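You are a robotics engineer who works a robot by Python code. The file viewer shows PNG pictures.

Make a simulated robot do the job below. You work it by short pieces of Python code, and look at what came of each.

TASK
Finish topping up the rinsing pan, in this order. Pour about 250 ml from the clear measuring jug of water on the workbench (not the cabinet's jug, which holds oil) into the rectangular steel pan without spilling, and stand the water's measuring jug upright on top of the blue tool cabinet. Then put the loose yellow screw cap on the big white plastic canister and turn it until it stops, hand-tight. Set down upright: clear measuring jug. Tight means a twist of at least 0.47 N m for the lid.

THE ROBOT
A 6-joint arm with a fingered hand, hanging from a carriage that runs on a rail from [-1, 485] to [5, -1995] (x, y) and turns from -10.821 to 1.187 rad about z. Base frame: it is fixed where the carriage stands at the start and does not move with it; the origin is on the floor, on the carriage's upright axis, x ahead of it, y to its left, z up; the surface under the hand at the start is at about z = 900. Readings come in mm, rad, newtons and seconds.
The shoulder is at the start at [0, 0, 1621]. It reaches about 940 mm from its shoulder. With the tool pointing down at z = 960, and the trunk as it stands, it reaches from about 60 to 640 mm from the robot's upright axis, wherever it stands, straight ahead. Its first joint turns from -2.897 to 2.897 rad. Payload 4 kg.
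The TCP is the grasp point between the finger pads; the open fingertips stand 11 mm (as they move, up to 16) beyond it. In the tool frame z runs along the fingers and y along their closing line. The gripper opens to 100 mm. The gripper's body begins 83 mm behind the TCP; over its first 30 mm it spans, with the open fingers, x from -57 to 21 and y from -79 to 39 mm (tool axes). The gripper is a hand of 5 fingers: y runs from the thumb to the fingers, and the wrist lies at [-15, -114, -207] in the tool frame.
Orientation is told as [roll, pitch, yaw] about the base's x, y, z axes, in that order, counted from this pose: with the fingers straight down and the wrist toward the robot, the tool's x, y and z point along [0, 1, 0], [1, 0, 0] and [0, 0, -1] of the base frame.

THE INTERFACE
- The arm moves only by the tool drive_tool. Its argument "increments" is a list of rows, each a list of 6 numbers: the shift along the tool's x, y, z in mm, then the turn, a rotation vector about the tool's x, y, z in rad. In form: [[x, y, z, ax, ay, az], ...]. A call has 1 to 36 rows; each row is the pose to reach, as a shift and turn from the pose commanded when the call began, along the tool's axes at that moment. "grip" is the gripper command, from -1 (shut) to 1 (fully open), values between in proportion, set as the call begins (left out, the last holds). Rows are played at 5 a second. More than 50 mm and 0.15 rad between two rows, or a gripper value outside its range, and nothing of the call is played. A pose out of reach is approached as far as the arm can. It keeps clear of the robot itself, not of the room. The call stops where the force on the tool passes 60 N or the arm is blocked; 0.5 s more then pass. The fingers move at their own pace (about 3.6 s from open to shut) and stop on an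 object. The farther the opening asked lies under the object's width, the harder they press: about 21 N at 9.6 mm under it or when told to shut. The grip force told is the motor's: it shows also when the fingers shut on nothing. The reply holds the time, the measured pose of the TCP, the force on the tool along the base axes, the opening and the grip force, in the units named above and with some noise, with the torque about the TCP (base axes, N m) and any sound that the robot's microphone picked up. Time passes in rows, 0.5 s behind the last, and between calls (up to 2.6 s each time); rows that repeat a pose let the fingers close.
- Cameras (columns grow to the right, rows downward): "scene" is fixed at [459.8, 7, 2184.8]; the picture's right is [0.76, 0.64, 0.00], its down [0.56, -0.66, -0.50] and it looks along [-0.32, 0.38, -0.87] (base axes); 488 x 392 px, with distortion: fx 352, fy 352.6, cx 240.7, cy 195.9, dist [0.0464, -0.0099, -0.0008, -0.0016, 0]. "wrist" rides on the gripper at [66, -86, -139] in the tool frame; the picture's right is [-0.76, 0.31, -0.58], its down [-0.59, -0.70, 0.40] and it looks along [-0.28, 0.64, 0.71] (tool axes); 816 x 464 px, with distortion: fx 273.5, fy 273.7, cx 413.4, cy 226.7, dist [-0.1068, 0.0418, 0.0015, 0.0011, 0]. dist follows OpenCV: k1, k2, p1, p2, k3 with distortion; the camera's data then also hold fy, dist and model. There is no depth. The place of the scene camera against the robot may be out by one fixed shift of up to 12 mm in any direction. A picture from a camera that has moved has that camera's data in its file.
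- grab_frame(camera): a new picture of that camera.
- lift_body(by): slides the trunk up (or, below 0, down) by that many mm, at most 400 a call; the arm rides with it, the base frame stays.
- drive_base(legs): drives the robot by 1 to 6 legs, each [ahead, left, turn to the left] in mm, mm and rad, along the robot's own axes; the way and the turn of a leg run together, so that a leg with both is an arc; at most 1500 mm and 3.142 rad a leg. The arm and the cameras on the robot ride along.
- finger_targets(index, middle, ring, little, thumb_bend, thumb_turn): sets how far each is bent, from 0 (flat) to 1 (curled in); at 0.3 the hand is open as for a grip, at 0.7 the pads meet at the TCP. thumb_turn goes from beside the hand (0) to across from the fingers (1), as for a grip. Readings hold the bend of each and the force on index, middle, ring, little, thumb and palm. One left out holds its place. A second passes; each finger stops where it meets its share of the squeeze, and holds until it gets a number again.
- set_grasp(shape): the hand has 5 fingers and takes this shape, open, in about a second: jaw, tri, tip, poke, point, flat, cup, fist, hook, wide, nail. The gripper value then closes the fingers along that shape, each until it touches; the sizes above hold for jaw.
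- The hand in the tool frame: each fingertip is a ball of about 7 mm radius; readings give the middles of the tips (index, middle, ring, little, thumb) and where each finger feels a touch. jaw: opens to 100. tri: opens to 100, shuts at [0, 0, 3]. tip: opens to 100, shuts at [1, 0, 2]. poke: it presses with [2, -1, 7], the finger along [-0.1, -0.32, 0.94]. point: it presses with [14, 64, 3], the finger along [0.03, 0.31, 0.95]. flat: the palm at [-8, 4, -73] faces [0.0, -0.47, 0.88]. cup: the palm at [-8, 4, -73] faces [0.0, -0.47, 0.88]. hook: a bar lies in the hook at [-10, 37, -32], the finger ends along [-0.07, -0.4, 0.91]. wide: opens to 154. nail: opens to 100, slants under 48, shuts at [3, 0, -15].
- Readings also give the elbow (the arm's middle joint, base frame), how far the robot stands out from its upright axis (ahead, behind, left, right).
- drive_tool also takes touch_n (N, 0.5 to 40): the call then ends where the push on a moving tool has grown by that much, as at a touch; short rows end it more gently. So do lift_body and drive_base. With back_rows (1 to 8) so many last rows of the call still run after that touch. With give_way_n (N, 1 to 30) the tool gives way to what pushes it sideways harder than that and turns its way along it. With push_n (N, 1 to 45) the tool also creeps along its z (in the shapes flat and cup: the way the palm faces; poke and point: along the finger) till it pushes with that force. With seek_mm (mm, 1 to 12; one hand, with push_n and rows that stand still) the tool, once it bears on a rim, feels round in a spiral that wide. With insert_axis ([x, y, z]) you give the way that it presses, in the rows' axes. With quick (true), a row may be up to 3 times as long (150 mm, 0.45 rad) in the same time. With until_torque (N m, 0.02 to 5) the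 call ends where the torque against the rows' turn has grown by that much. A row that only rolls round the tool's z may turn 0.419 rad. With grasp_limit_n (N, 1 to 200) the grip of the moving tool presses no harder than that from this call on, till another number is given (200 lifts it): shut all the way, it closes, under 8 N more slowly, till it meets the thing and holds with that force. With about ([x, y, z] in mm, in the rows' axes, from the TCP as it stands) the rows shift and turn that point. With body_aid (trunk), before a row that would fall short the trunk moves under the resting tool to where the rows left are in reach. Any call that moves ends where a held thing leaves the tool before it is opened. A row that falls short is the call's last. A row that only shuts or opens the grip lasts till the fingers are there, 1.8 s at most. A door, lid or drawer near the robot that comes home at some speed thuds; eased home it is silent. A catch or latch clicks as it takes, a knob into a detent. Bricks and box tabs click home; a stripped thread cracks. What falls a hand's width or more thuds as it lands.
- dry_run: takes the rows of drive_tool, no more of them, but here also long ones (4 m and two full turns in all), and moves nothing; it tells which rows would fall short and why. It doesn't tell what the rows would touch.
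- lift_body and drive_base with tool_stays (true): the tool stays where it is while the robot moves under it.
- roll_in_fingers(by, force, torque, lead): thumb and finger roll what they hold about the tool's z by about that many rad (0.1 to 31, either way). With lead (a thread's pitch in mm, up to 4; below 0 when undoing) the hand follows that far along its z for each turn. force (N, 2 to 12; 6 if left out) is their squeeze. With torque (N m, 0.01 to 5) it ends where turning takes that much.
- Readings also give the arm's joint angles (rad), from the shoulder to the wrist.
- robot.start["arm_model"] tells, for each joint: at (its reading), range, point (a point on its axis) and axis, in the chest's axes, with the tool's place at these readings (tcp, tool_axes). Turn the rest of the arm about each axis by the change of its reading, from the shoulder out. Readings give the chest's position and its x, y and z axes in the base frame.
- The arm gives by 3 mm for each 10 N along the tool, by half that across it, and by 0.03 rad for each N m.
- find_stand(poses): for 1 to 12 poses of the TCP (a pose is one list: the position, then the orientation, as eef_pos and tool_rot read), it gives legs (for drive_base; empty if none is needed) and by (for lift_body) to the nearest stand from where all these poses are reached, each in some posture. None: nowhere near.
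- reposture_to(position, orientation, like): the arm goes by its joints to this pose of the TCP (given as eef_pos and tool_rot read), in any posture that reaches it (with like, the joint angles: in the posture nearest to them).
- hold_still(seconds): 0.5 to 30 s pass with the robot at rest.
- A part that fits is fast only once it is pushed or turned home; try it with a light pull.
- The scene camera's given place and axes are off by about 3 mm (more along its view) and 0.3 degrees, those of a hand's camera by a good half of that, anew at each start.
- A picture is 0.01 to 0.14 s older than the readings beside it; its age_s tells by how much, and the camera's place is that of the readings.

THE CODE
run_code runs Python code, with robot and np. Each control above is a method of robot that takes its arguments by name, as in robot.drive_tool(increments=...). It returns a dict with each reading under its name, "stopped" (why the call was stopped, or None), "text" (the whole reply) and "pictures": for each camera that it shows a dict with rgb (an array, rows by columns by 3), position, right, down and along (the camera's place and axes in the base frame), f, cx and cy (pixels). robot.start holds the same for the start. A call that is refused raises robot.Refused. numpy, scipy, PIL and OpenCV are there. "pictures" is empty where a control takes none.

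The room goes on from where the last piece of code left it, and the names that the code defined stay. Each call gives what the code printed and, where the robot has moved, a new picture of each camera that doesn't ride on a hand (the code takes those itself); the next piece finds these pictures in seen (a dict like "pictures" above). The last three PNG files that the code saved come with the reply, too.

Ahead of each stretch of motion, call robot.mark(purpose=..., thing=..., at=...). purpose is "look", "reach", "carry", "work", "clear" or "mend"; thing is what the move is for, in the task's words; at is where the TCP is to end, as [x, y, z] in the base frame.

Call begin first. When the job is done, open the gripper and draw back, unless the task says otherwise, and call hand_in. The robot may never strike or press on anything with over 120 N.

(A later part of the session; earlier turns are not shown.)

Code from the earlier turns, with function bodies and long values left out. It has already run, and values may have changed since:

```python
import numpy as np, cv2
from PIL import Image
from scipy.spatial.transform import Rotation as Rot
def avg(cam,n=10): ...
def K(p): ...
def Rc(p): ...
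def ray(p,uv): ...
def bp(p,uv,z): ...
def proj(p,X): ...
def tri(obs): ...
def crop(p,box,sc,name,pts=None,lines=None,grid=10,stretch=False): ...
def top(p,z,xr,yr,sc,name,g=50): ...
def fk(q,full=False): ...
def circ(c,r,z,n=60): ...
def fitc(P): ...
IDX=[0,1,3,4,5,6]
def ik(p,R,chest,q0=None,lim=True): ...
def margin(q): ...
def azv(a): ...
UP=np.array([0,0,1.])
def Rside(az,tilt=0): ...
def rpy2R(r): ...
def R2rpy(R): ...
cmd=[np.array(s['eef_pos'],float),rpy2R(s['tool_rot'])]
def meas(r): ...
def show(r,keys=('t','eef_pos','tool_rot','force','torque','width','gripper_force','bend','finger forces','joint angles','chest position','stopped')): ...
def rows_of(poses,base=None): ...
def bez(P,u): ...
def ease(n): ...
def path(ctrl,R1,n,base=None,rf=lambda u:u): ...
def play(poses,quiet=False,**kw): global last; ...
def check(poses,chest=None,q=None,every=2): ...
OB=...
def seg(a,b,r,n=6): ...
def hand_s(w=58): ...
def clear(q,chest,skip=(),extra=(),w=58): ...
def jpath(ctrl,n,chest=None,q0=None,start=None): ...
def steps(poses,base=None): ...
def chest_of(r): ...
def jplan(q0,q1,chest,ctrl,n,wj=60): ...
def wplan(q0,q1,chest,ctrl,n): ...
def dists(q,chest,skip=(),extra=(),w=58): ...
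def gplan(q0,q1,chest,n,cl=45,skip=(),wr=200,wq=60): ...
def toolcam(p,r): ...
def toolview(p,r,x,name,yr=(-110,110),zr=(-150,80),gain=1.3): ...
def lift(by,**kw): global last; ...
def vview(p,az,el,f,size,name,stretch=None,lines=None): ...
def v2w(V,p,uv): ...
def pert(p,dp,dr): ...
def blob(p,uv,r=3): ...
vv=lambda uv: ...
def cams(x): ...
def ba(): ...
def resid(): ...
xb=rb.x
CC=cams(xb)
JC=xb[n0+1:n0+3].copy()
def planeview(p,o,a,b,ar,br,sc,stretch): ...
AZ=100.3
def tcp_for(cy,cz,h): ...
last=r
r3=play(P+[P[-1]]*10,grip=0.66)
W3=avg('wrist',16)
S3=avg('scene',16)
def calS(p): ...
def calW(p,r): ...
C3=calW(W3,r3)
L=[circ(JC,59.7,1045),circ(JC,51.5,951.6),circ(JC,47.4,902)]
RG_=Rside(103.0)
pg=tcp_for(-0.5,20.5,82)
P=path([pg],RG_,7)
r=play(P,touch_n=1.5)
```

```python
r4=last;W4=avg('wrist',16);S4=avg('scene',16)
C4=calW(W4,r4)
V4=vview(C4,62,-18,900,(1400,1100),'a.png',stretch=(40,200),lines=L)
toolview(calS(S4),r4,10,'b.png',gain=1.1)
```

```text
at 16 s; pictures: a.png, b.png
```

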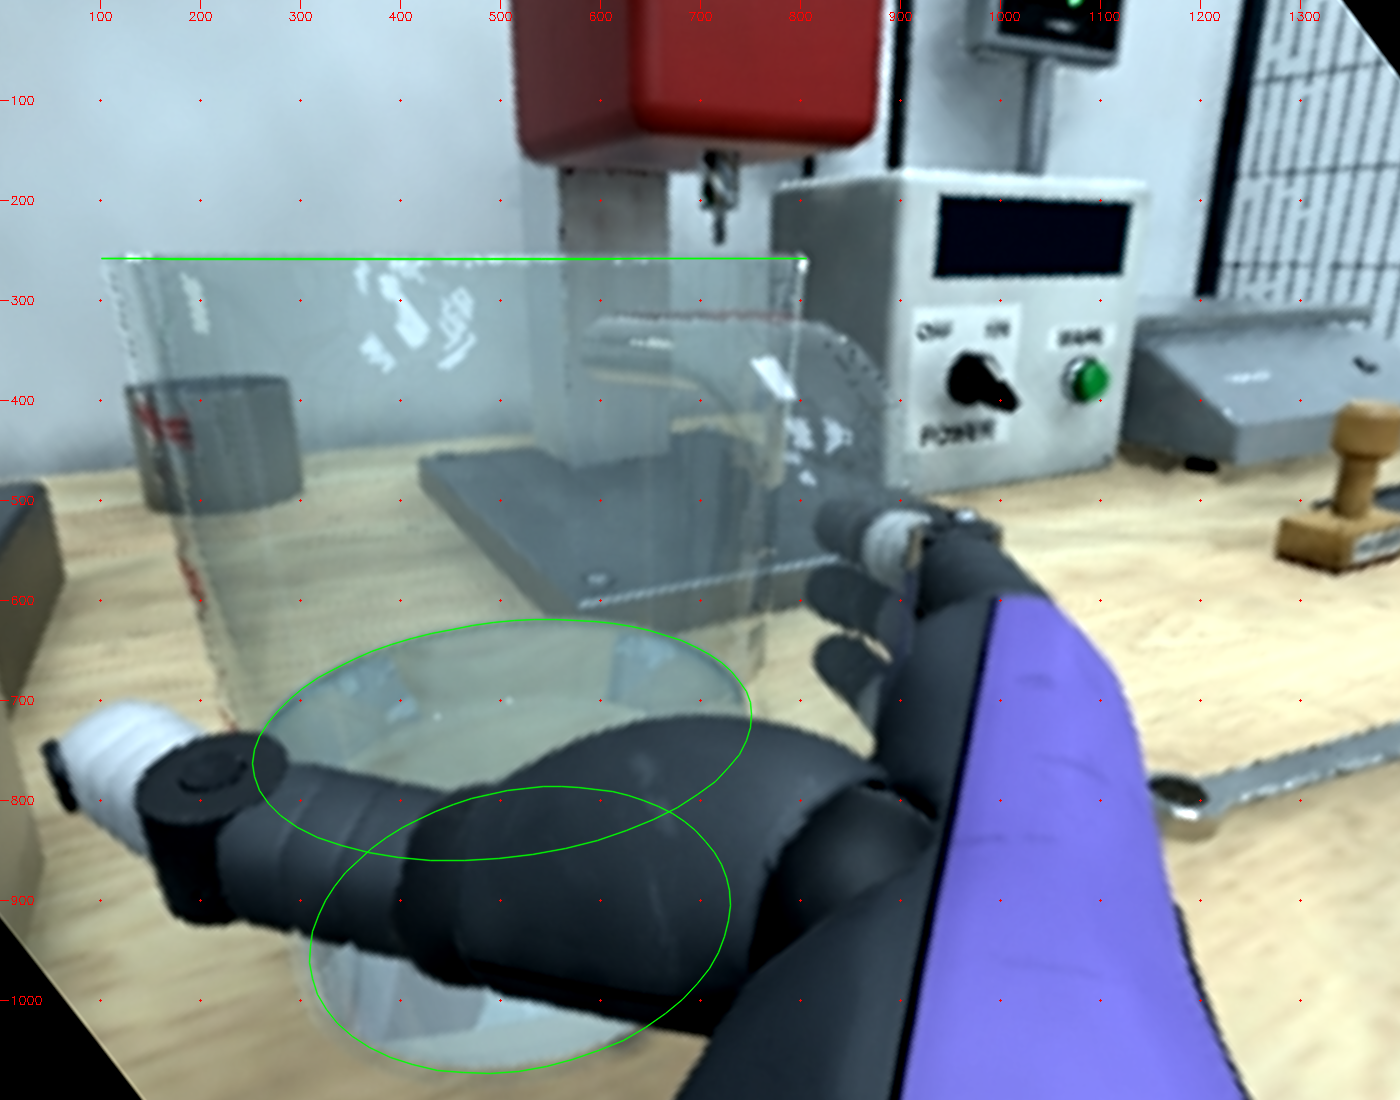

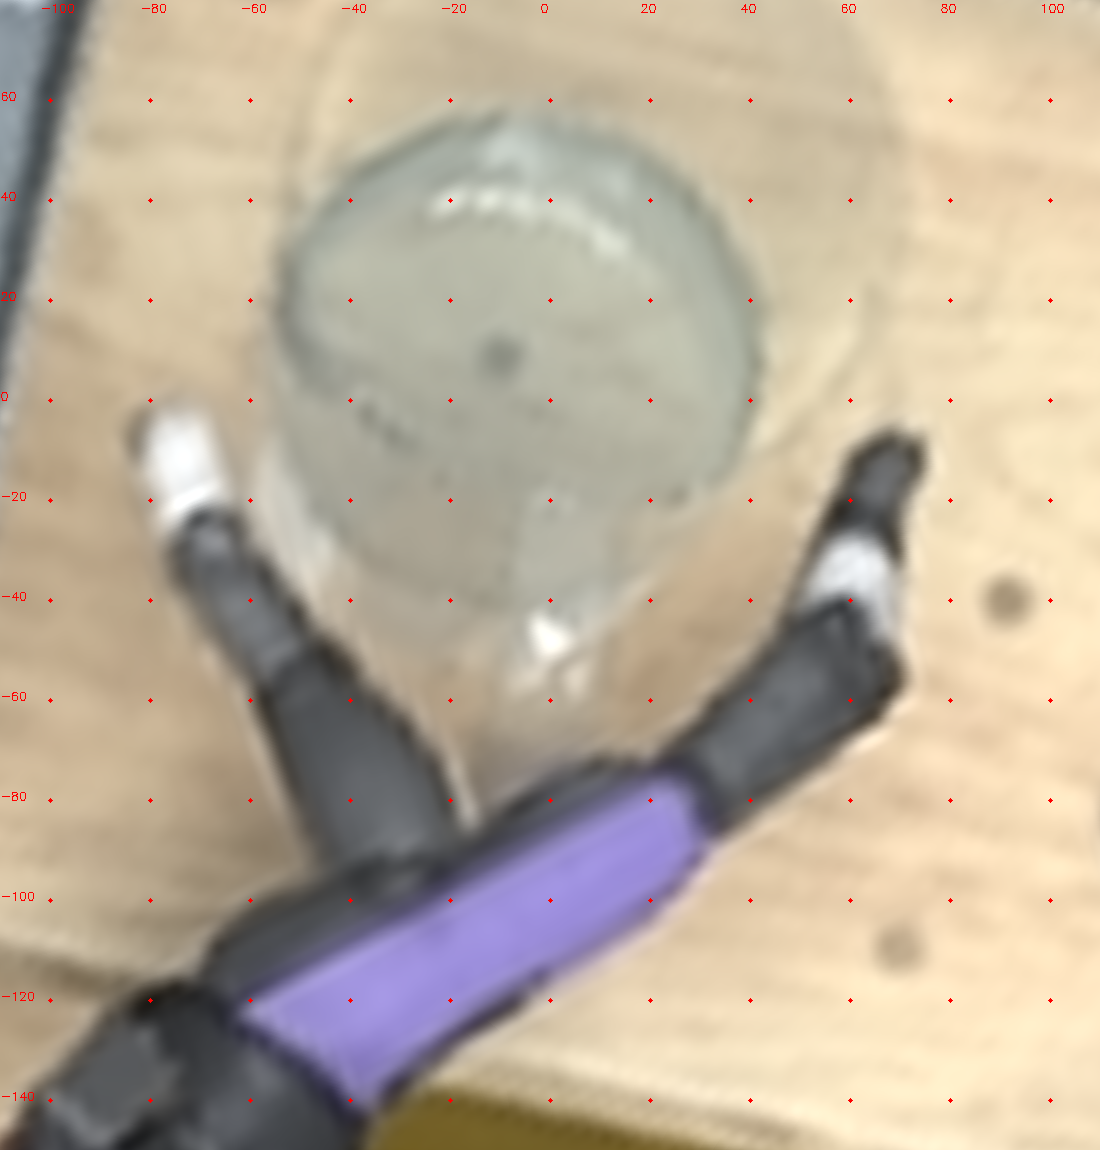

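```python
pg=tcp_for(-0.5,18.5,82)
r5=play([(pg,RG_)]*12,grip=0.10);print(r5['text'])
W5=avg('wrist',16);S5=avg('scene',16)
C5=calW(W5,r5)
V5=vview(C5,62,-18,900,(1400,1100),'a.png',stretch=(40,200),lines=L)
toolview(calS(S5),r5,10,'b.png',gain=1.1)
```

```text
t=18.1; eef_pos=[582.2, 451.7, 979.9]; tool_rot=[1.572, 0.001, 0.223]; force=[0.5, -1.9, 0.2]; torque=[0.03, -0.05, 0.01]; width=98.3; gripper_force=21.0; bend=[0.32, 0.33, 0.34, 0.4, 0.31, 0.98]; finger forces=[13.6, 6.4, 1.3, 0.0, 19.8, 0.1]; joint angles=[-0.305, 0.735, 0.0, 0.602, -0.857, 0.155, 1.396]; chest position=[1.0, -0.8, 1320.6]; stopped=None
t: 18.1
eef_pos: [582.2, 451.7, 979.9]
tool_rot: [1.572, 0.001, 0.223]
force: [0.5, -1.9, 0.2]
mean force: [0.44, -0.81, -0.03]
torque: [0.03, -0.05, 0.01]
width: 98.3
gripper_force: 21.0
shape: wide
bend: [0.32, 0.33, 0.34, 0.4, 0.31, 0.98]
finger forces: [13.6, 6.4, 1.3, 0.0, 19.8, 0.1]
fingertips: [[6.2, 52.9, 1.0], [-10.2, 54.2, 3.9], [-28.0, 52.8, 1.6], [-43.1, 44.8, -16.2], [1.0, -57.3, 3.2]]
touch: [[5.3, 48.6, -0.7], [-11.2, 48.8, 4.9], [-26.9, 47.1, 1.7], -, [0.5, -54.1, 4.9]]
joint angles: [-0.305, 0.735, 0.0, 0.602, -0.857, 0.155, 1.396]
elbow: [266.0, 84.4, 1070.4]
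joints allow a turn about the tool's z of: [1.047, 0.0]
trunk travel left (down, up): [-274.0, 326.0]
robot x, y, heading: [1.5, 1.4, 0.0]
stands out: [660.0, 96.0, 476.0, 94.0]
chest position: [1.0, -0.8, 1320.6]
chest axes: [[1.0, 0.0, 0.0], [0.0, 1.0, -0.0002], [0.0, 0.0002, 1.0]]
at 18 s; pictures: scene, a.png, b.png
```

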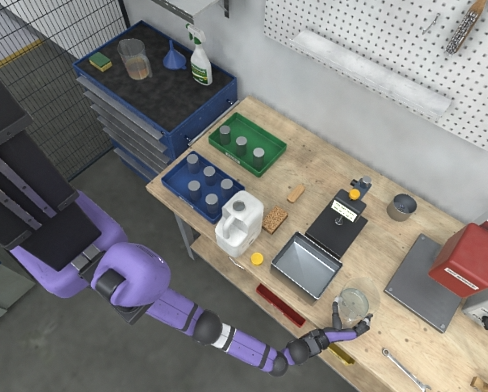

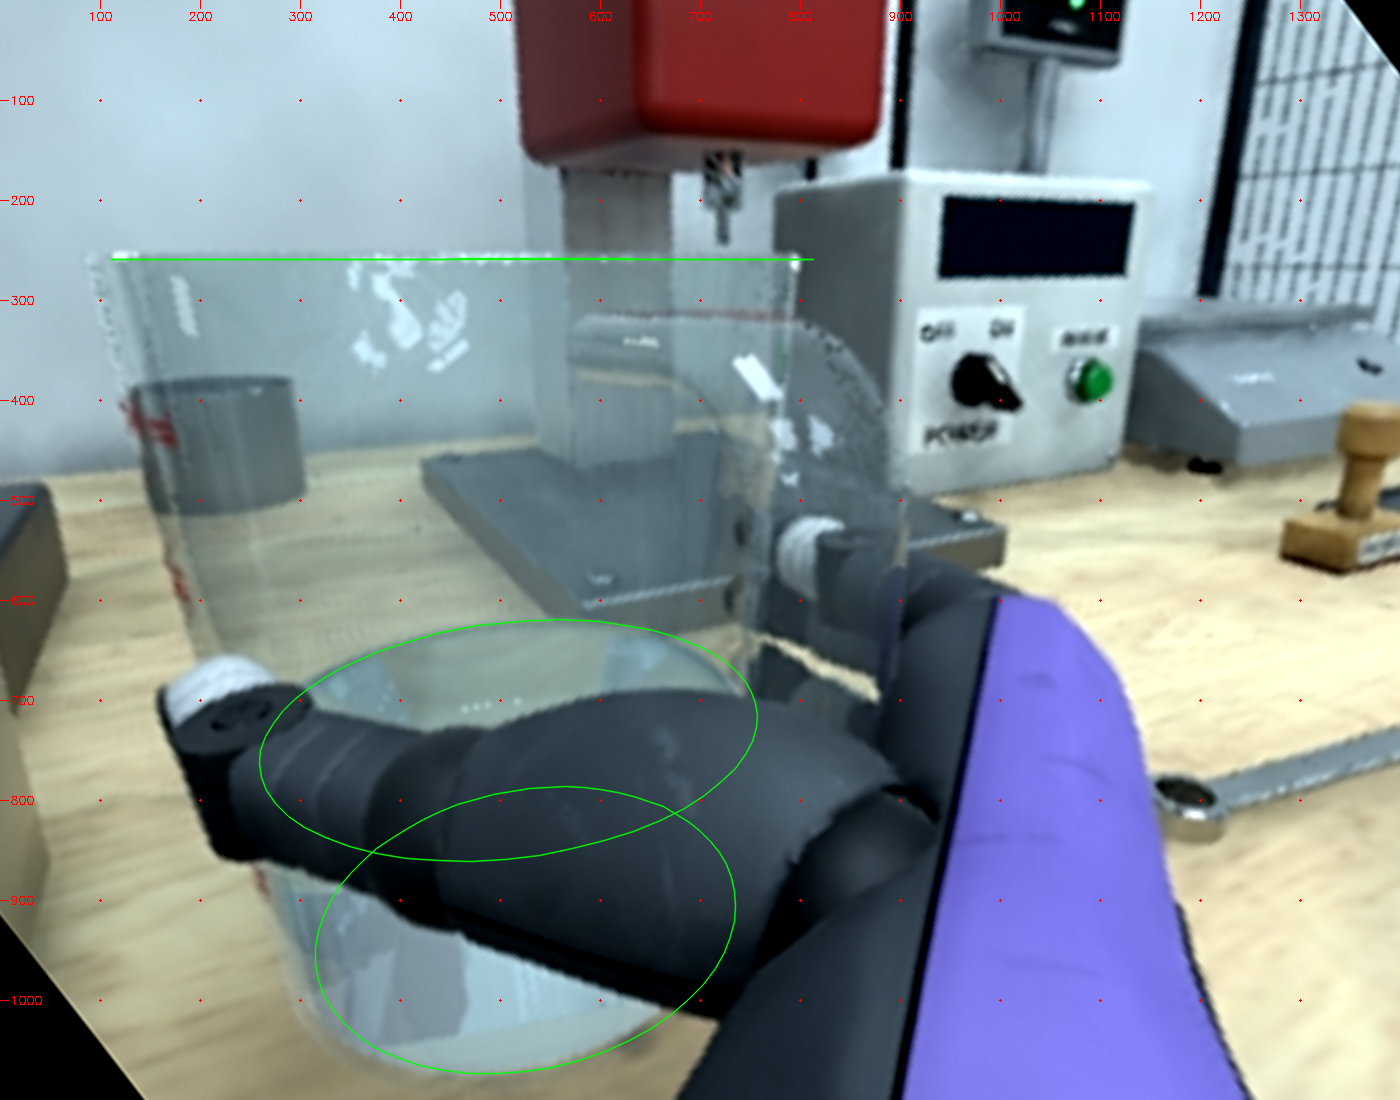

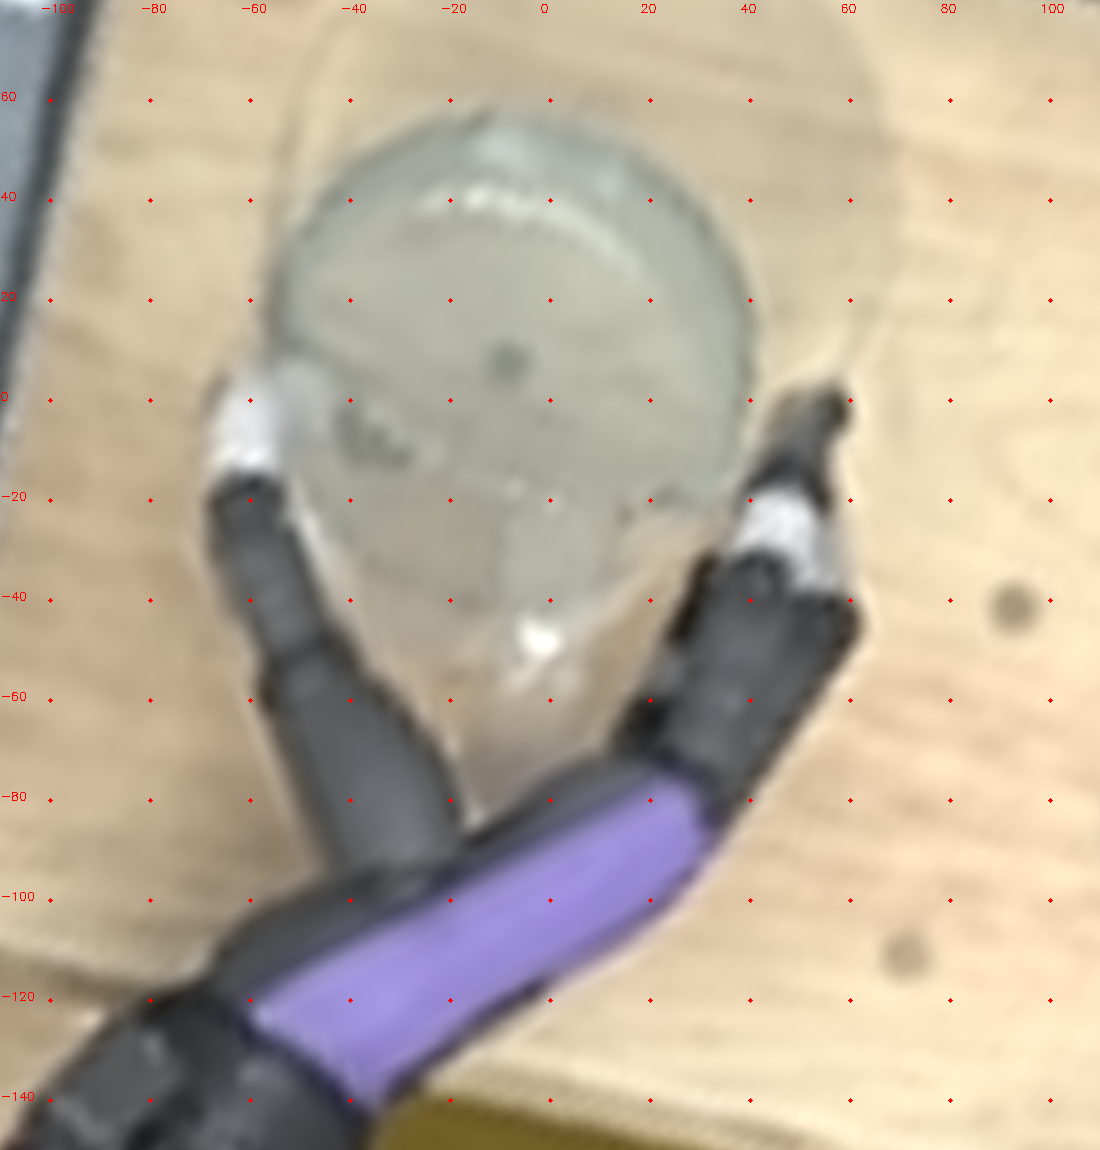

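```python
robot.mark(purpose='carry',thing='clear measuring jug of water',at=[440,370,1110])
P=path([cmd[0]+[0,0,15]],cmd[1],5)
r6=play(P+[P[-1]]*20);print(r6['text'])
W6=avg('wrist',16)
crop(W6,(0,0,816,464),2,'a.png',grid=50)
print('pan',bp(CC['S'],[(296.7,231.3),(341.5,263.5),(317,298.5),(271,262)],1008))
# volume against tilt
hh=np.arange(3,145,1.)+0;gx=np.arange(-62,75,1.);gy=np.arange(-60,61,1.)
Hh,Gx,Gy=np.meshgrid(hh,gx,gy,indexing='ij');ang=np.arctan2(Gy,Gx);rr_=np.hypot(Gx,Gy)
rin=51.5+(Hh-51.6)*.073
sp=11.5*np.clip((Hh-115)/30,0,1)**1.5*np.exp(-(ang/.28)**2)
for nm,ins,lipr in(('spout',rr_<rin+sp,69.8),('plain',rr_<rin,58.3)):
    h_,x_=Hh[ins],Gx[ins];print(nm,'V0',(h_<51.6).sum()/1e3,[(t,round((((h_-145)*np.cos(np.radians(t))-(x_-lipr)*np.sin(np.radians(t)))<0).sum()/1e3)) for t in range(50,84,2)])
```

```text
t=23.2; eef_pos=[583.1, 452.3, 996.1]; tool_rot=[1.568, 0.002, 0.223]; force=[0.1, -0.6, -4.8]; torque=[-0.11, -0.05, 0.0]; width=97.4; gripper_force=20.6; bend=[0.32, 0.33, 0.33, 0.4, 0.28, 0.98]; finger forces=[12.8, 7.0, 1.2, 0.0, 19.4, 0.0]; joint angles=[-0.307, 0.703, 0.0, 0.724, -0.846, 0.093, 1.463]; chest position=[0.7, -0.8, 1320.6]; stopped=None
t: 23.2
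eef_pos: [583.1, 452.3, 996.1]
tool_rot: [1.568, 0.002, 0.223]
force: [0.1, -0.6, -4.8]
mean force: [0.1, -0.02, -4.98]
torque: [-0.11, -0.05, 0.0]
width: 97.4
gripper_force: 20.6
shape: wide
bend: [0.32, 0.33, 0.33, 0.4, 0.28, 0.98]
finger forces: [12.8, 7.0, 1.2, 0.0, 19.4, 0.0]
fingertips: [[6.2, 52.9, 1.0], [-10.9, 53.2, 2.9], [-28.0, 52.8, 1.6], [-43.1, 44.8, -16.2], [-2.0, -57.9, 2.8]]
touch: [[5.9, 47.7, -1.3], [-11.0, 48.6, 5.9], [-28.3, 47.0, 1.7], -, [-1.6, -54.9, 5.1]]
joint angles: [-0.307, 0.703, 0.0, 0.724, -0.846, 0.093, 1.463]
elbow: [256.7, 82.8, 1061.7]
joints allow a turn about the tool's z of: [1.047, -0.175]
trunk travel left (down, up): [-274.0, 326.0]
robot x, y, heading: [1.5, 1.4, 0.0]
stands out: [660.0, 96.0, 477.0, 94.0]
chest position: [0.7, -0.8, 1320.6]
chest axes: [[1.0, 0.0, -0.0003], [0.0, 1.0, -0.0003], [0.0003, 0.0003, 1.0]]
pan [[ 283.326  540.22  1008.   ]
 [ 472.064  540.562 1008.   ]
 [ 473.783  386.387 1008.   ]
 [ 282.337  387.924 1008.   ]]
spout V0 380.477 [(50, 492), (52, 443), (54, 394), (56, 346), (58, 301), (60, 258), (62, 217), (64, 180), (66, 145), (68, 113), (70, 84), (72, 59), (74, 37), (76, 20), (78, 8), (80, 1), (82, 0)]
plain V0 380.477 [(50, 612), (52, 570), (54, 525), (56, 478), (58, 432), (60, 386), (62, 342), (64, 300), (66, 260), (68, 222), (70, 186), (72, 152), (74, 120), (76, 91), (78, 65), (80, 42), (82, 23)]
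at 23 s; pictures: scene, a.png
```

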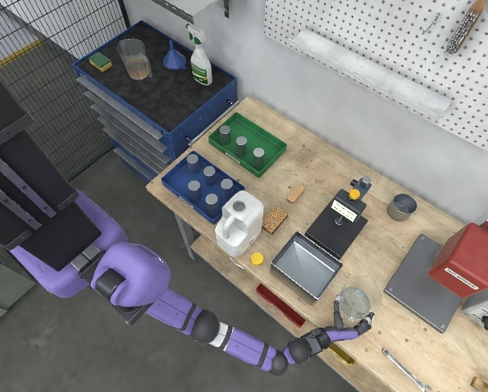

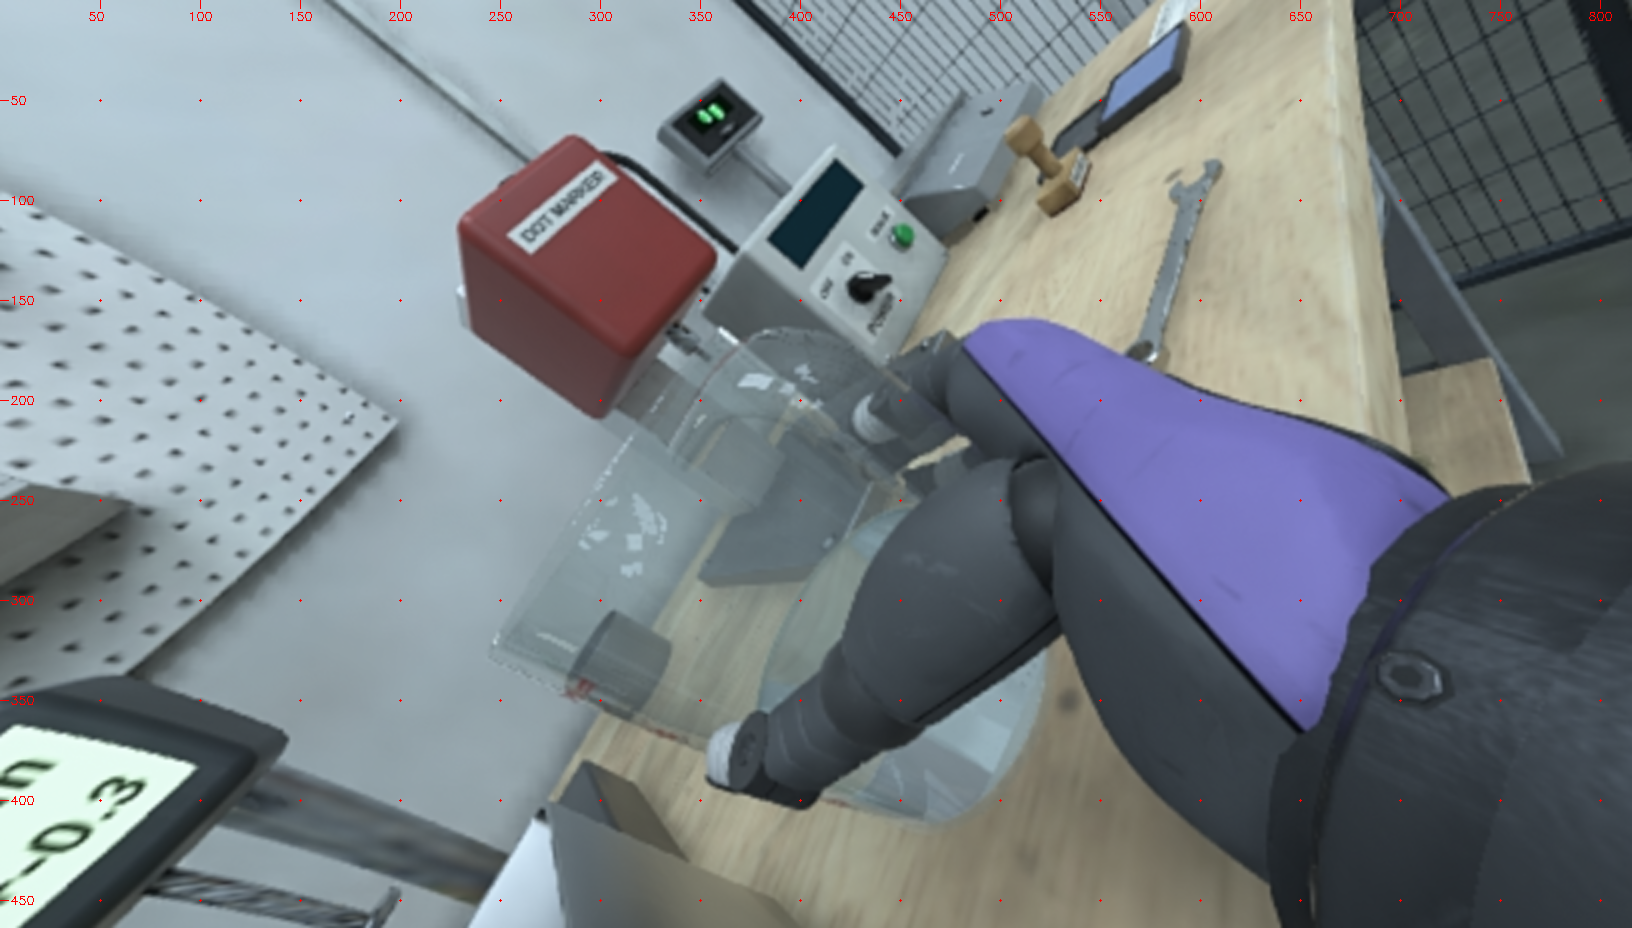

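```python
RT=Rside(90)
WT0=toolcam(calW(W5,r5),r5)
def handcam(W):
    q=dict(W);q['position']=RT@WT0['position']
    for k in('right','down','along'):q[k]=RT@WT0[k]
    return q
def jugl(c,Rj):
    out=[]
    a=np.linspace(-np.pi,np.pi,121)
    for h,r in((145,59.9+11.3*np.exp(-(a/.28)**2)),(2,48.5+0*a)):
        out.append((np.c_[np.full(121,h-80.),r*np.sin(a),r*np.cos(a)]@Rj.T+c))
    for y in(-9,9): out.append(np.array([[h-80,y,-r] for h,r in[(133,58),(133,76),(128,86),(118,91),(33,91)]])@Rj.T+c)
    return out
Rj0=Rot.from_rotvec([-np.radians(2.5),0,0]).as_matrix();cj0=np.array([0,-3,21.])
Va=vview(handcam(W5),50,-16,700,(900,900),'a.png',stretch=(40,200),lines=[l@RT.T for l in jugl(cj0,Rj0)])
Vb=vview(handcam(W6),50,-16,700,(900,900),'b.png',stretch=(40,200),lines=[l@RT.T for l in jugl(cj0,Rj0)])
Image.fromarray(np.hstack([np.array(Image.open('a.png')),np.array(Image.open('b.png'))])).save('a.png')
import os;os.remove('b.png')
def pourpose(lip,phi,tilt,cj=cj0,Rj=Rj0):
    R=Rside(phi,tilt)@Rj.T
    return np.array(lip,float)-R@(cj+Rj@[65,0,71]),R
for cz in (1440,1480,1520):
  for phi in (100,115,130,145):
    q=np.array(last['joint angles']);o=[]
    for t in (0,20,40,55,65,75,80):
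        p,R=pourpose(np.array([378,464,1060+max(0,55-t)*2.2])-20*azv(phi),phi,t);q,e=ik(p,R,np.array([0,0,cz]),q);o.append(f"{t}:({q[4]:.2f},{q[5]:.2f},{q[6]:.2f}){'!' if e>1 else ''}")
    print(cz,phi,*o)
```

```text
1440 100 0:(-0.97,-0.13,1.76) 20:(-1.14,-0.51,1.80) 40:(-1.38,-0.90,1.95) 55:(-1.47,-1.18,1.98)! 65:(-1.47,-1.39,1.96)! 75:(-0.34,-1.81,0.87) 80:(-0.50,-1.89,1.00)
1440 115 0:(-1.28,-0.04,1.69) 20:(-1.39,-0.37,1.72) 40:(-1.47,-0.70,1.75)! 55:(-1.47,-0.97,1.71)! 65:(-1.47,-1.17,1.70)! 75:(-1.47,-1.38,1.67)! 80:(-1.47,-1.50,1.65)!
1440 130 0:(-1.47,0.01,1.42)! 20:(-1.47,-0.28,1.42)! 40:(-1.47,-0.58,1.42)! 55:(-1.47,-0.83,1.42)! 65:(-1.47,-1.01,1.42)! 75:(-1.47,-1.20,1.41)! 80:(-1.47,-1.31,1.40)!
1440 145 0:(-1.47,-0.07,1.07)! 20:(-1.47,-0.32,0.91)! 40:(-1.40,-0.53,0.78) 55:(-1.47,-0.75,1.02)! 65:(-1.47,-0.90,1.08)! 75:(-1.47,-1.07,1.12)! 80:(-1.47,-1.16,1.13)!
1480 100 0:(-0.96,-0.05,1.65) 20:(-1.07,-0.45,1.65) 40:(-1.18,-0.86,1.71) 55:(-1.32,-1.17,1.80) 65:(-1.47,-1.38,1.94)! 75:(-0.49,-1.70,1.01) 80:(-0.67,-1.79,1.15)
1480 115 0:(-1.28,0.01,1.55) 20:(-1.34,-0.34,1.58) 40:(-1.41,-0.69,1.63) 55:(-1.47,-0.97,1.66)! 65:(-1.47,-1.16,1.67)! 75:(-1.47,-1.38,1.65)! 80:(-1.47,-1.49,1.64)!
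1480 130 0:(-1.47,0.02,1.15)! 20:(-1.47,-0.27,1.25)! 40:(-1.47,-0.58,1.34)! 55:(-1.47,-0.83,1.36)! 65:(-1.47,-1.01,1.39)! 75:(-1.47,-1.20,1.39)! 80:(-1.47,-1.30,1.38)!
1480 145 0:(-1.47,-0.08,1.07)! 20:(-1.47,-0.32,0.91)! 40:(-1.34,-0.52,0.71)! 55:(-1.45,-0.75,1.00) 65:(-1.47,-0.90,1.07)! 75:(-1.47,-1.07,1.11)! 80:(-1.47,-1.16,1.12)!
1520 100 0:(-0.96,0.03,1.53) 20:(-1.01,-0.38,1.52) 40:(-1.02,-0.80,1.51) 55:(-0.95,-1.11,1.43) 65:(-1.04,-1.36,1.51) 75:(-0.94,-1.60,1.41) 80:(-1.00,-1.71,1.46)
1520 115 0:(-1.29,0.06,1.38) 20:(-1.29,-0.30,1.43) 40:(-1.30,-0.66,1.46) 55:(-1.29,-0.95,1.45) 65:(-1.39,-1.16,1.56) 75:(-1.47,-1.37,1.63)! 80:(-1.47,-1.47,1.63)!
1520 130 0:(-1.46,0.01,1.04)! 20:(-1.41,-0.24,0.99) 40:(-1.41,-0.57,1.21) 55:(-1.38,-0.82,1.23) 65:(-1.43,-1.00,1.32) 75:(-1.47,-1.20,1.36)! 80:(-1.47,-1.29,1.36)!
1520 145 0:(-1.47,-0.09,1.05)! 20:(-1.42,-0.32,0.86)! 40:(-1.28,-0.51,0.64)! 55:(-1.33,-0.73,0.83) 65:(-1.40,-0.90,0.98) 75:(-1.45,-1.06,1.07) 80:(-1.47,-1.15,1.09)
at 23 s; pictures: a.png
```

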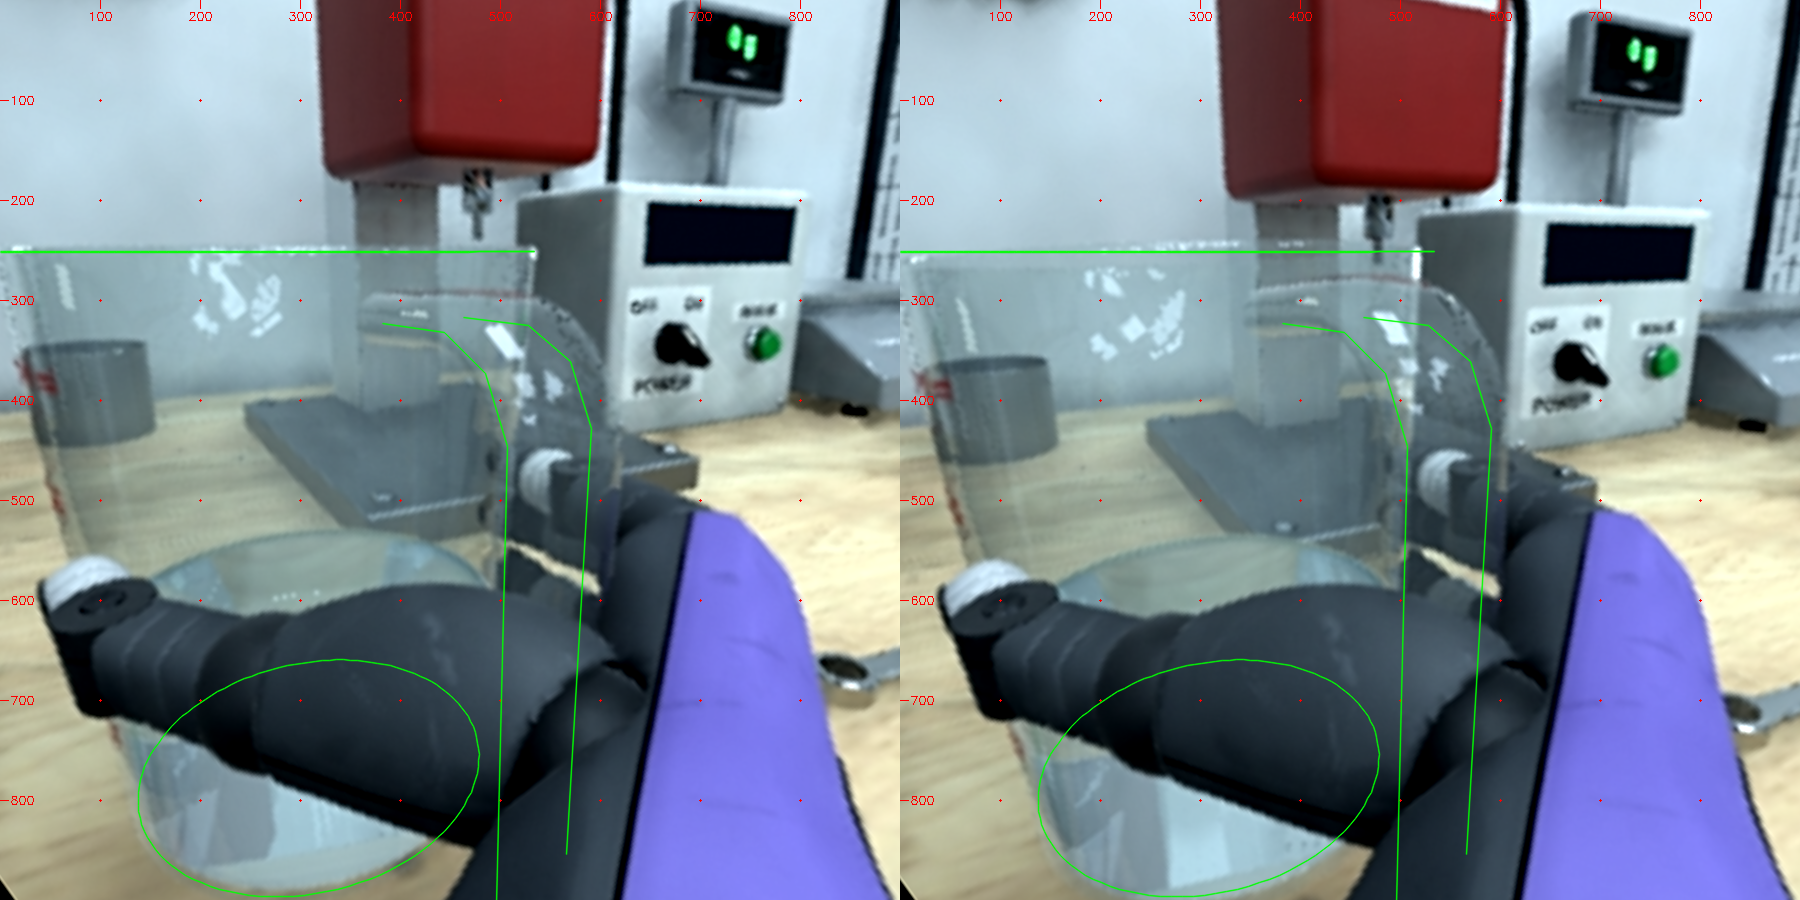

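```python
def jac(q):
    p,R=fk(q);J=[]
    for i in IDX:
        a=q.copy();a[i]+=1e-4;p2,R2=fk(a);J.append(np.r_[(p2-p)/1e-4,300*Rot.from_matrix(R2@R.T).as_rotvec()/1e-4])
    return np.array(J).T
for cz in (1500,1520,1540,1560):
  for phi in (100,106,112,118):
    q=np.array(last['joint angles']);o=[]
    for t in (20,40,55,60,65,70,75):
        p,R=pourpose(np.array([378,464,1060+max(0,55-t)*2.2])-20*azv(phi),phi,t);q,e=ik(p,R,np.array([0,0,cz]),q);o.append(f"{t}:({q[4]:.2f},{q[5]:.2f}|{np.linalg.svd(jac(q))[1][-1]:.0f}){'!' if e>1 else ''}")
    print(cz,phi,*o)
```

```text
1500 100 20:(-1.04,-0.42|123) 40:(-1.10,-0.83|79) 55:(-1.12,-1.15|41) 60:(-1.25,-1.27|27) 65:(-1.47,-1.37|15)! 70:(-1.47,-1.48|3)! 75:(-0.65,-1.65|27)
1500 106 20:(-1.17,-0.38|124) 40:(-1.23,-0.76|96) 55:(-1.27,-1.07|58) 60:(-1.38,-1.18|43) 65:(-1.47,-1.28|30)! 70:(-1.47,-1.39|17)! 75:(-1.47,-1.49|4)!
1500 112 20:(-1.27,-0.34|111) 40:(-1.32,-0.71|112) 55:(-1.35,-0.99|74) 60:(-1.43,-1.10|60) 65:(-1.47,-1.20|46)! 70:(-1.47,-1.30|32)! 75:(-1.47,-1.41|18)!
1500 118 20:(-1.35,-0.31|94) 40:(-1.39,-0.65|116) 55:(-1.40,-0.93|90) 60:(-1.46,-1.03|76) 65:(-1.47,-1.13|62)! 70:(-1.47,-1.23|47)! 75:(-1.47,-1.33|32)!
1520 100 20:(-1.01,-0.38|126) 40:(-1.02,-0.80|84) 55:(-0.95,-1.11|46) 60:(-0.98,-1.24|30) 65:(-1.04,-1.36|15) 70:(-0.62,-1.49|5) 75:(-0.94,-1.60|17)
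1520 106 20:(-1.14,-0.35|120) 40:(-1.17,-0.74|101) 55:(-1.14,-1.04|61) 60:(-1.19,-1.16|46) 65:(-1.28,-1.27|31) 70:(-1.47,-1.38|19) 75:(-1.47,-1.49|6)!
1520 112 20:(-1.25,-0.32|106) 40:(-1.27,-0.69|116) 55:(-1.25,-0.98|78) 60:(-1.30,-1.09|62) 65:(-1.36,-1.19|47) 70:(-1.47,-1.30|34) 75:(-1.47,-1.41|20)!
1520 118 20:(-1.33,-0.29|88) 40:(-1.34,-0.64|116) 55:(-1.32,-0.92|94) 60:(-1.36,-1.02|78) 65:(-1.41,-1.12|63) 70:(-1.47,-1.23|48) 75:(-1.47,-1.33|34)!
1540 100 20:(-0.99,-0.35|124) 40:(-0.96,-0.76|90) 55:(-0.82,-1.08|52) 60:(-0.77,-1.20|36) 65:(-0.63,-1.32|19) 70:(0.77,-1.41|7) 75:(1.47,-1.35|23)!
1540 106 20:(-1.12,-0.32|115) 40:(-1.10,-0.71|106) 55:(-1.02,-1.02|66) 60:(-1.03,-1.13|50) 65:(-1.03,-1.25|34) 70:(-1.00,-1.37|17) 75:(-0.87,-1.49|0)!
1540 112 20:(-1.22,-0.30|101) 40:(-1.21,-0.67|121) 55:(-1.15,-0.96|82) 60:(-1.17,-1.07|66) 65:(-1.19,-1.18|49) 70:(-1.21,-1.29|34) 75:(-1.25,-1.40|19)
1540 118 20:(-1.31,-0.27|81) 40:(-1.29,-0.62|114) 55:(-1.24,-0.90|98) 60:(-1.25,-1.00|82) 65:(-1.27,-1.11|65) 70:(-1.30,-1.22|49) 75:(-1.32,-1.32|34)
1560 100 20:(-0.96,-0.31|119) 40:(-0.90,-0.72|96) 55:(-0.71,-1.03|59) 60:(-0.63,-1.15|43) 65:(-0.42,-1.27|26) 70:(0.31,-1.37|13) 75:(1.32,-1.34|24)
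1560 106 20:(-1.10,-0.29|110) 40:(-1.05,-0.68|111) 55:(-0.92,-0.98|72) 60:(-0.89,-1.10|55) 65:(-0.82,-1.22|38) 70:(-0.64,-1.33|21) 75:(0.61,-1.41|9)
1560 112 20:(-1.20,-0.27|94) 40:(-1.16,-0.64|124) 55:(-1.06,-0.93|87) 60:(-1.05,-1.04|70) 65:(-1.03,-1.15|53) 70:(-0.98,-1.27|36) 75:(-0.81,-1.38|18)
1560 118 20:(-1.29,-0.25|73) 40:(-1.24,-0.60|110) 55:(-1.16,-0.88|103) 60:(-1.15,-0.98|86) 65:(-1.15,-1.09|69) 70:(-1.13,-1.20|52) 75:(-1.07,-1.31|34)
at 23 s; pictures: none, as the robot has not moved
```

```python
PHI=116
aa=np.linspace(-np.pi,np.pi,48)
JP=np.concatenate([np.c_[np.full(48,h-80.),(49.5+h*.072)*np.sin(aa),(49.5+h*.072)*np.cos(aa)] for h in np.linspace(0,145,16)]+[[[65,0,72]]])@Rj0.T+cj0
def jugclear(p,R,keys=('pan','can','gauge')):
    C=JP@R.T+p
    return {k:round(float(np.linalg.norm(np.maximum(0,np.maximum(OB[k][0]-C,C-OB[k][1])),axis=1).min())) for k in keys}
OB['pan']=([280,385,900],[476,543,1009])
def lipat(t): return np.array([378,464,np.interp(t,[45,55,68,76],[1085,1066,1044,1036])])-22*azv(PHI)
for t in (46,55,60,68,76): print(t,lipat(t),jugclear(*pourpose(lipat(t),PHI,t)))
pe,Re=pourpose(lipat(46),PHI,46)
robot.mark(purpose='carry',thing='clear measuring jug of water',at=[float(a) for a in pe])
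r=lift(222)
P=path([(cmd[0]+pe)/2+[0,0,25],pe],Re,26,rf=lambda u:u**1.3)
print([jugclear(*a)['pan'] for a in P]);d=robot.dry_run(increments=rows_of(P))['text'];print(d)
if d.startswith('every') and r['width']>95:
    r7=play(P);
    h=robot.hold_still(seconds=3);last=h;print(h['text'])
    W7=avg('wrist',12);S7=avg('scene',12)
    Vb=vview(handcam(W7),56,-10,600,(1100,900),'a.png',stretch=(30,220),lines=[l@RT.T for l in jugl(cj0,Rj0)])
    p_,R_=meas(h)
    crop(S7,(250,210,380,360),7,'b.png',lines=[proj(calS(S7),l@R_.T+p_) for l in jugl(cj0,Rj0)][:1])
```

```text
46 [ 387.644  444.227 1083.1  ] {'pan': 22, 'can': 202, 'gauge': 189}
55 [ 387.644  444.227 1066.   ] {'pan': 24, 'can': 200, 'gauge': 187}
60 [ 387.644  444.227 1057.538] {'pan': 24, 'can': 198, 'gauge': 185}
68 [ 387.644  444.227 1044.   ] {'pan': 23, 'can': 195, 'gauge': 182}
76 [ 387.644  444.227 1036.   ] {'pan': 26, 'can': 191, 'gauge': 177}
t=26.1; eef_pos=[581.9, 451.7, 1216.7]; tool_rot=[1.568, 0.002, 0.223]; force=[-0.3, -0.4, -5.3]; torque=[-0.11, -0.01, 0.0]; width=97.5; gripper_force=21.5; bend=[0.32, 0.33, 0.33, 0.4, 0.28, 0.98]; finger forces=[11.8, 7.6, 1.4, 0.0, 18.9, 0.0]; joint angles=[-0.307, 0.703, 0.0, 0.716, -0.846, 0.098, 1.457]; chest position=[0.1, 0.6, 1543.3]; stopped=None
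[139, 138, 136, 133, 129, 124, 118, 112, 104, 96, 87, 77, 68, 58, 49, 40, 31, 23, 19, 20, 22, 22, 22, 23, 22, 22]
every row is in reach
fingertips at the last pose, as now bent (base frame): [[484.0, 376.0, 1104.0], [489.0, 366.0, 1090.0], [495.0, 354.0, 1081.0], [499.0, 330.0, 1083.0], [388.0, 321.0, 1102.0]]
t=31.6; eef_pos=[439.3, 345.8, 1102.4]; tool_rot=[0.77, 0.034, 0.482]; force=[-0.8, 0.5, -5.5]; torque=[0.07, -0.03, -0.02]; width=96.2; gripper_force=21.0; bend=[0.32, 0.33, 0.33, 0.4, 0.31, 0.98]; finger forces=[9.5, 8.4, 1.5, 0.1, 18.0, 0.1]; joint angles=[-0.197, 0.353, 0.0, 1.491, -1.255, -0.749, 1.367]; chest position=[-0.0, -0.0, 1543.6]; stopped=None
t: 34.6
eef_pos: [439.4, 345.6, 1102.3]
tool_rot: [0.77, 0.034, 0.482]
force: [0.4, 0.3, -5.5]
mean force: [-0.01, 0.11, -5.13]
torque: [0.04, 0.01, -0.02]
width: 96.2
gripper_force: 20.7
shape: wide
bend: [0.32, 0.33, 0.34, 0.4, 0.31, 0.98]
finger forces: [9.7, 8.4, 1.2, 0.0, 17.7, 0.0]
fingertips: [[6.2, 52.9, 1.0], [-12.6, 52.8, 3.9], [-28.0, 52.8, 1.6], [-43.1, 44.8, -16.2], [-0.4, -56.8, 3.1]]
touch: [[5.5, 48.1, 0.8], [-13.0, 49.1, 5.0], [-28.3, 46.6, 3.5], -, [0.3, -52.7, 4.4]]
joint angles: [-0.197, 0.353, 0.0, 1.489, -1.255, -0.749, 1.368]
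elbow: [158.7, 30.6, 1208.9]
trunk travel left (down, up): [-496.0, 104.0]
robot x, y, heading: [1.5, 1.4, 0.0]
stands out: [520.0, 94.0, 386.0, 94.0]
chest position: [-0.0, -0.0, 1543.6]
chest axes: [[1.0, 0.0, -0.0003], [0.0, 1.0, -0.0002], [0.0003, 0.0002, 1.0]]
at 35 s; pictures: scene, a.png, b.png
```

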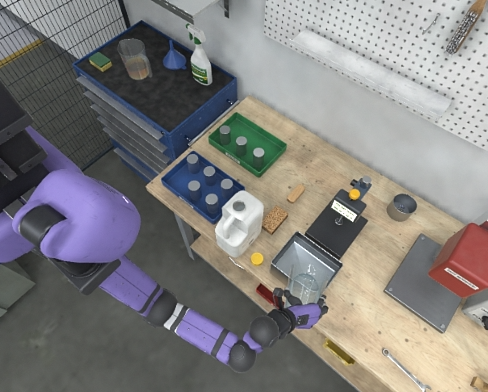

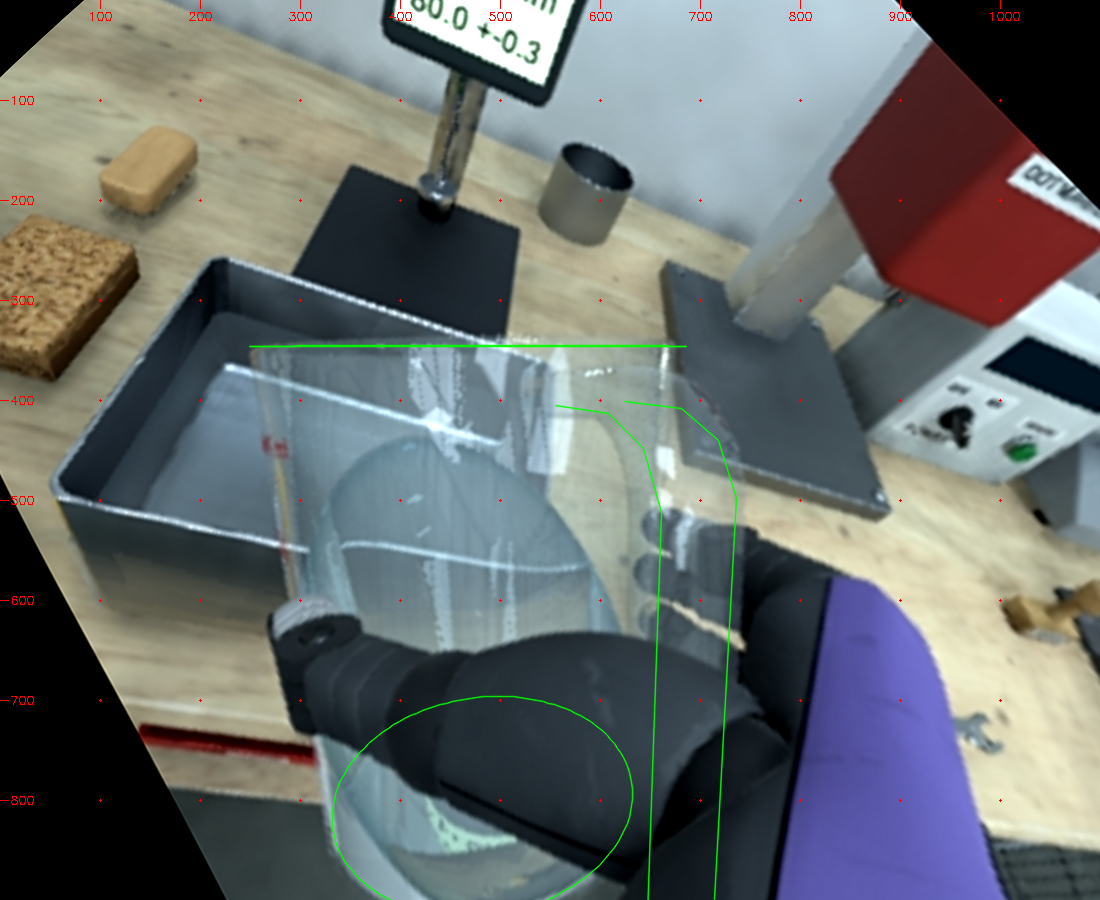

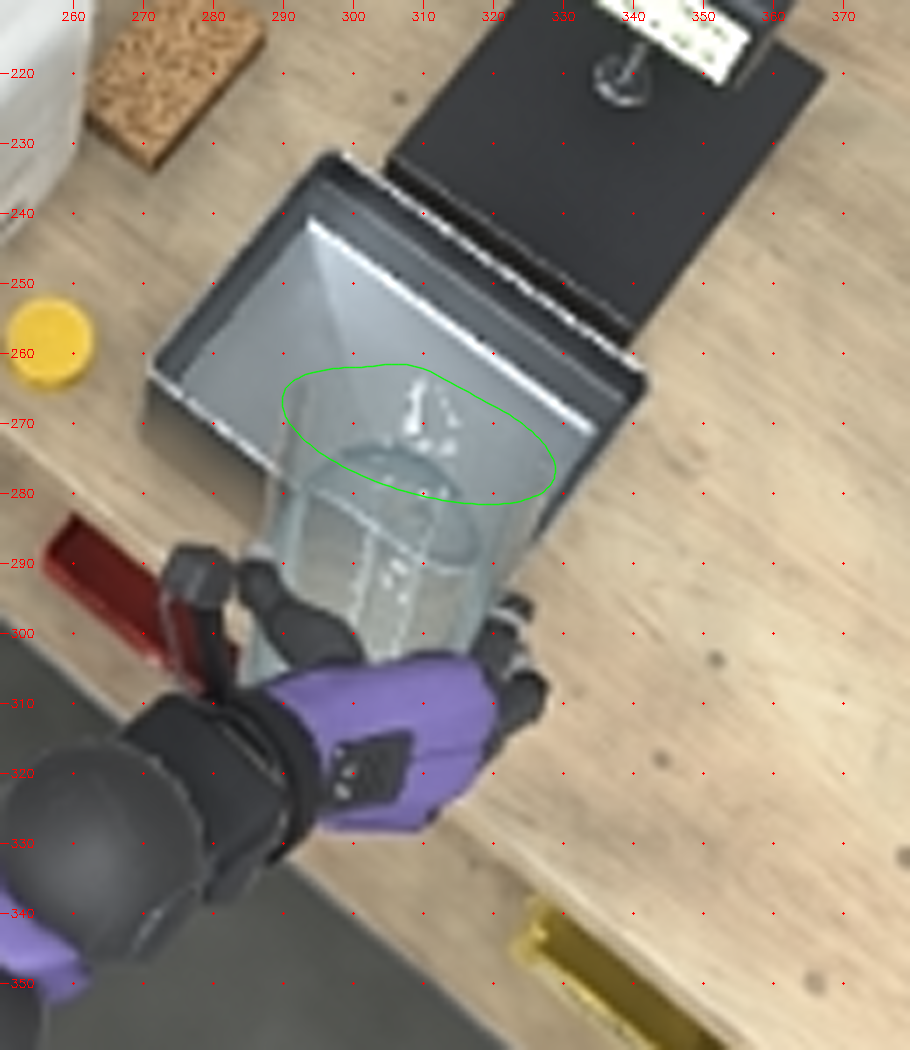

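```python
def pour(t0,t1,n,hold=3):
    global last
    P=[pourpose(lipat(t),PHI,t) for t in t0+(t1-t0)*ease(n)]
    r=play(P)
    h=robot.hold_still(seconds=hold);last=h;print(h['t'],h['mean force'],h['width'],h['finger forces'],[l for l in (r['text']+'\n'+h['text']).split('\n') if 'sound' in l or 'heard' in l])
    return h
robot.mark(purpose='work',thing='pour water from the clear measuring jug into the rectangular steel pan',at=[float(a) for a in pourpose(lipat(68),PHI,68)[0]])
r7h=last
r8=pour(46,61.5,28,3)
W8=avg('wrist',6);S8=avg('scene',4)
Vb=vview(handcam(W8),70,-10,800,(1200,900),'a.png',stretch=(30,220))
crop(S8,(250,210,380,360),7,'b.png')
```

```text
t=40.2; eef_pos=[434.1, 354.0, 1102.4]; tool_rot=[0.502, 0.034, 0.476]; force=[-0.1, 0.5, -4.3]; torque=[0.02, -0.04, -0.01]; width=96.3; gripper_force=21.4; bend=[0.32, 0.33, 0.33, 0.4, 0.31, 0.99]; finger forces=[8.0, 8.3, 1.5, 0.0, 16.7, 0.0]; joint angles=[-0.319, 0.354, 0.0, 1.614, -1.185, -1.038, 1.312]; chest position=[0.1, -0.0, 1543.7]; stopped=None
43.6 [-0.13, 0.04, -4.09] 96.2 [8.6, 9.2, 2.0, 0.0, 18.6, 0.0] []
at 44 s; pictures: scene, a.png, b.png
```

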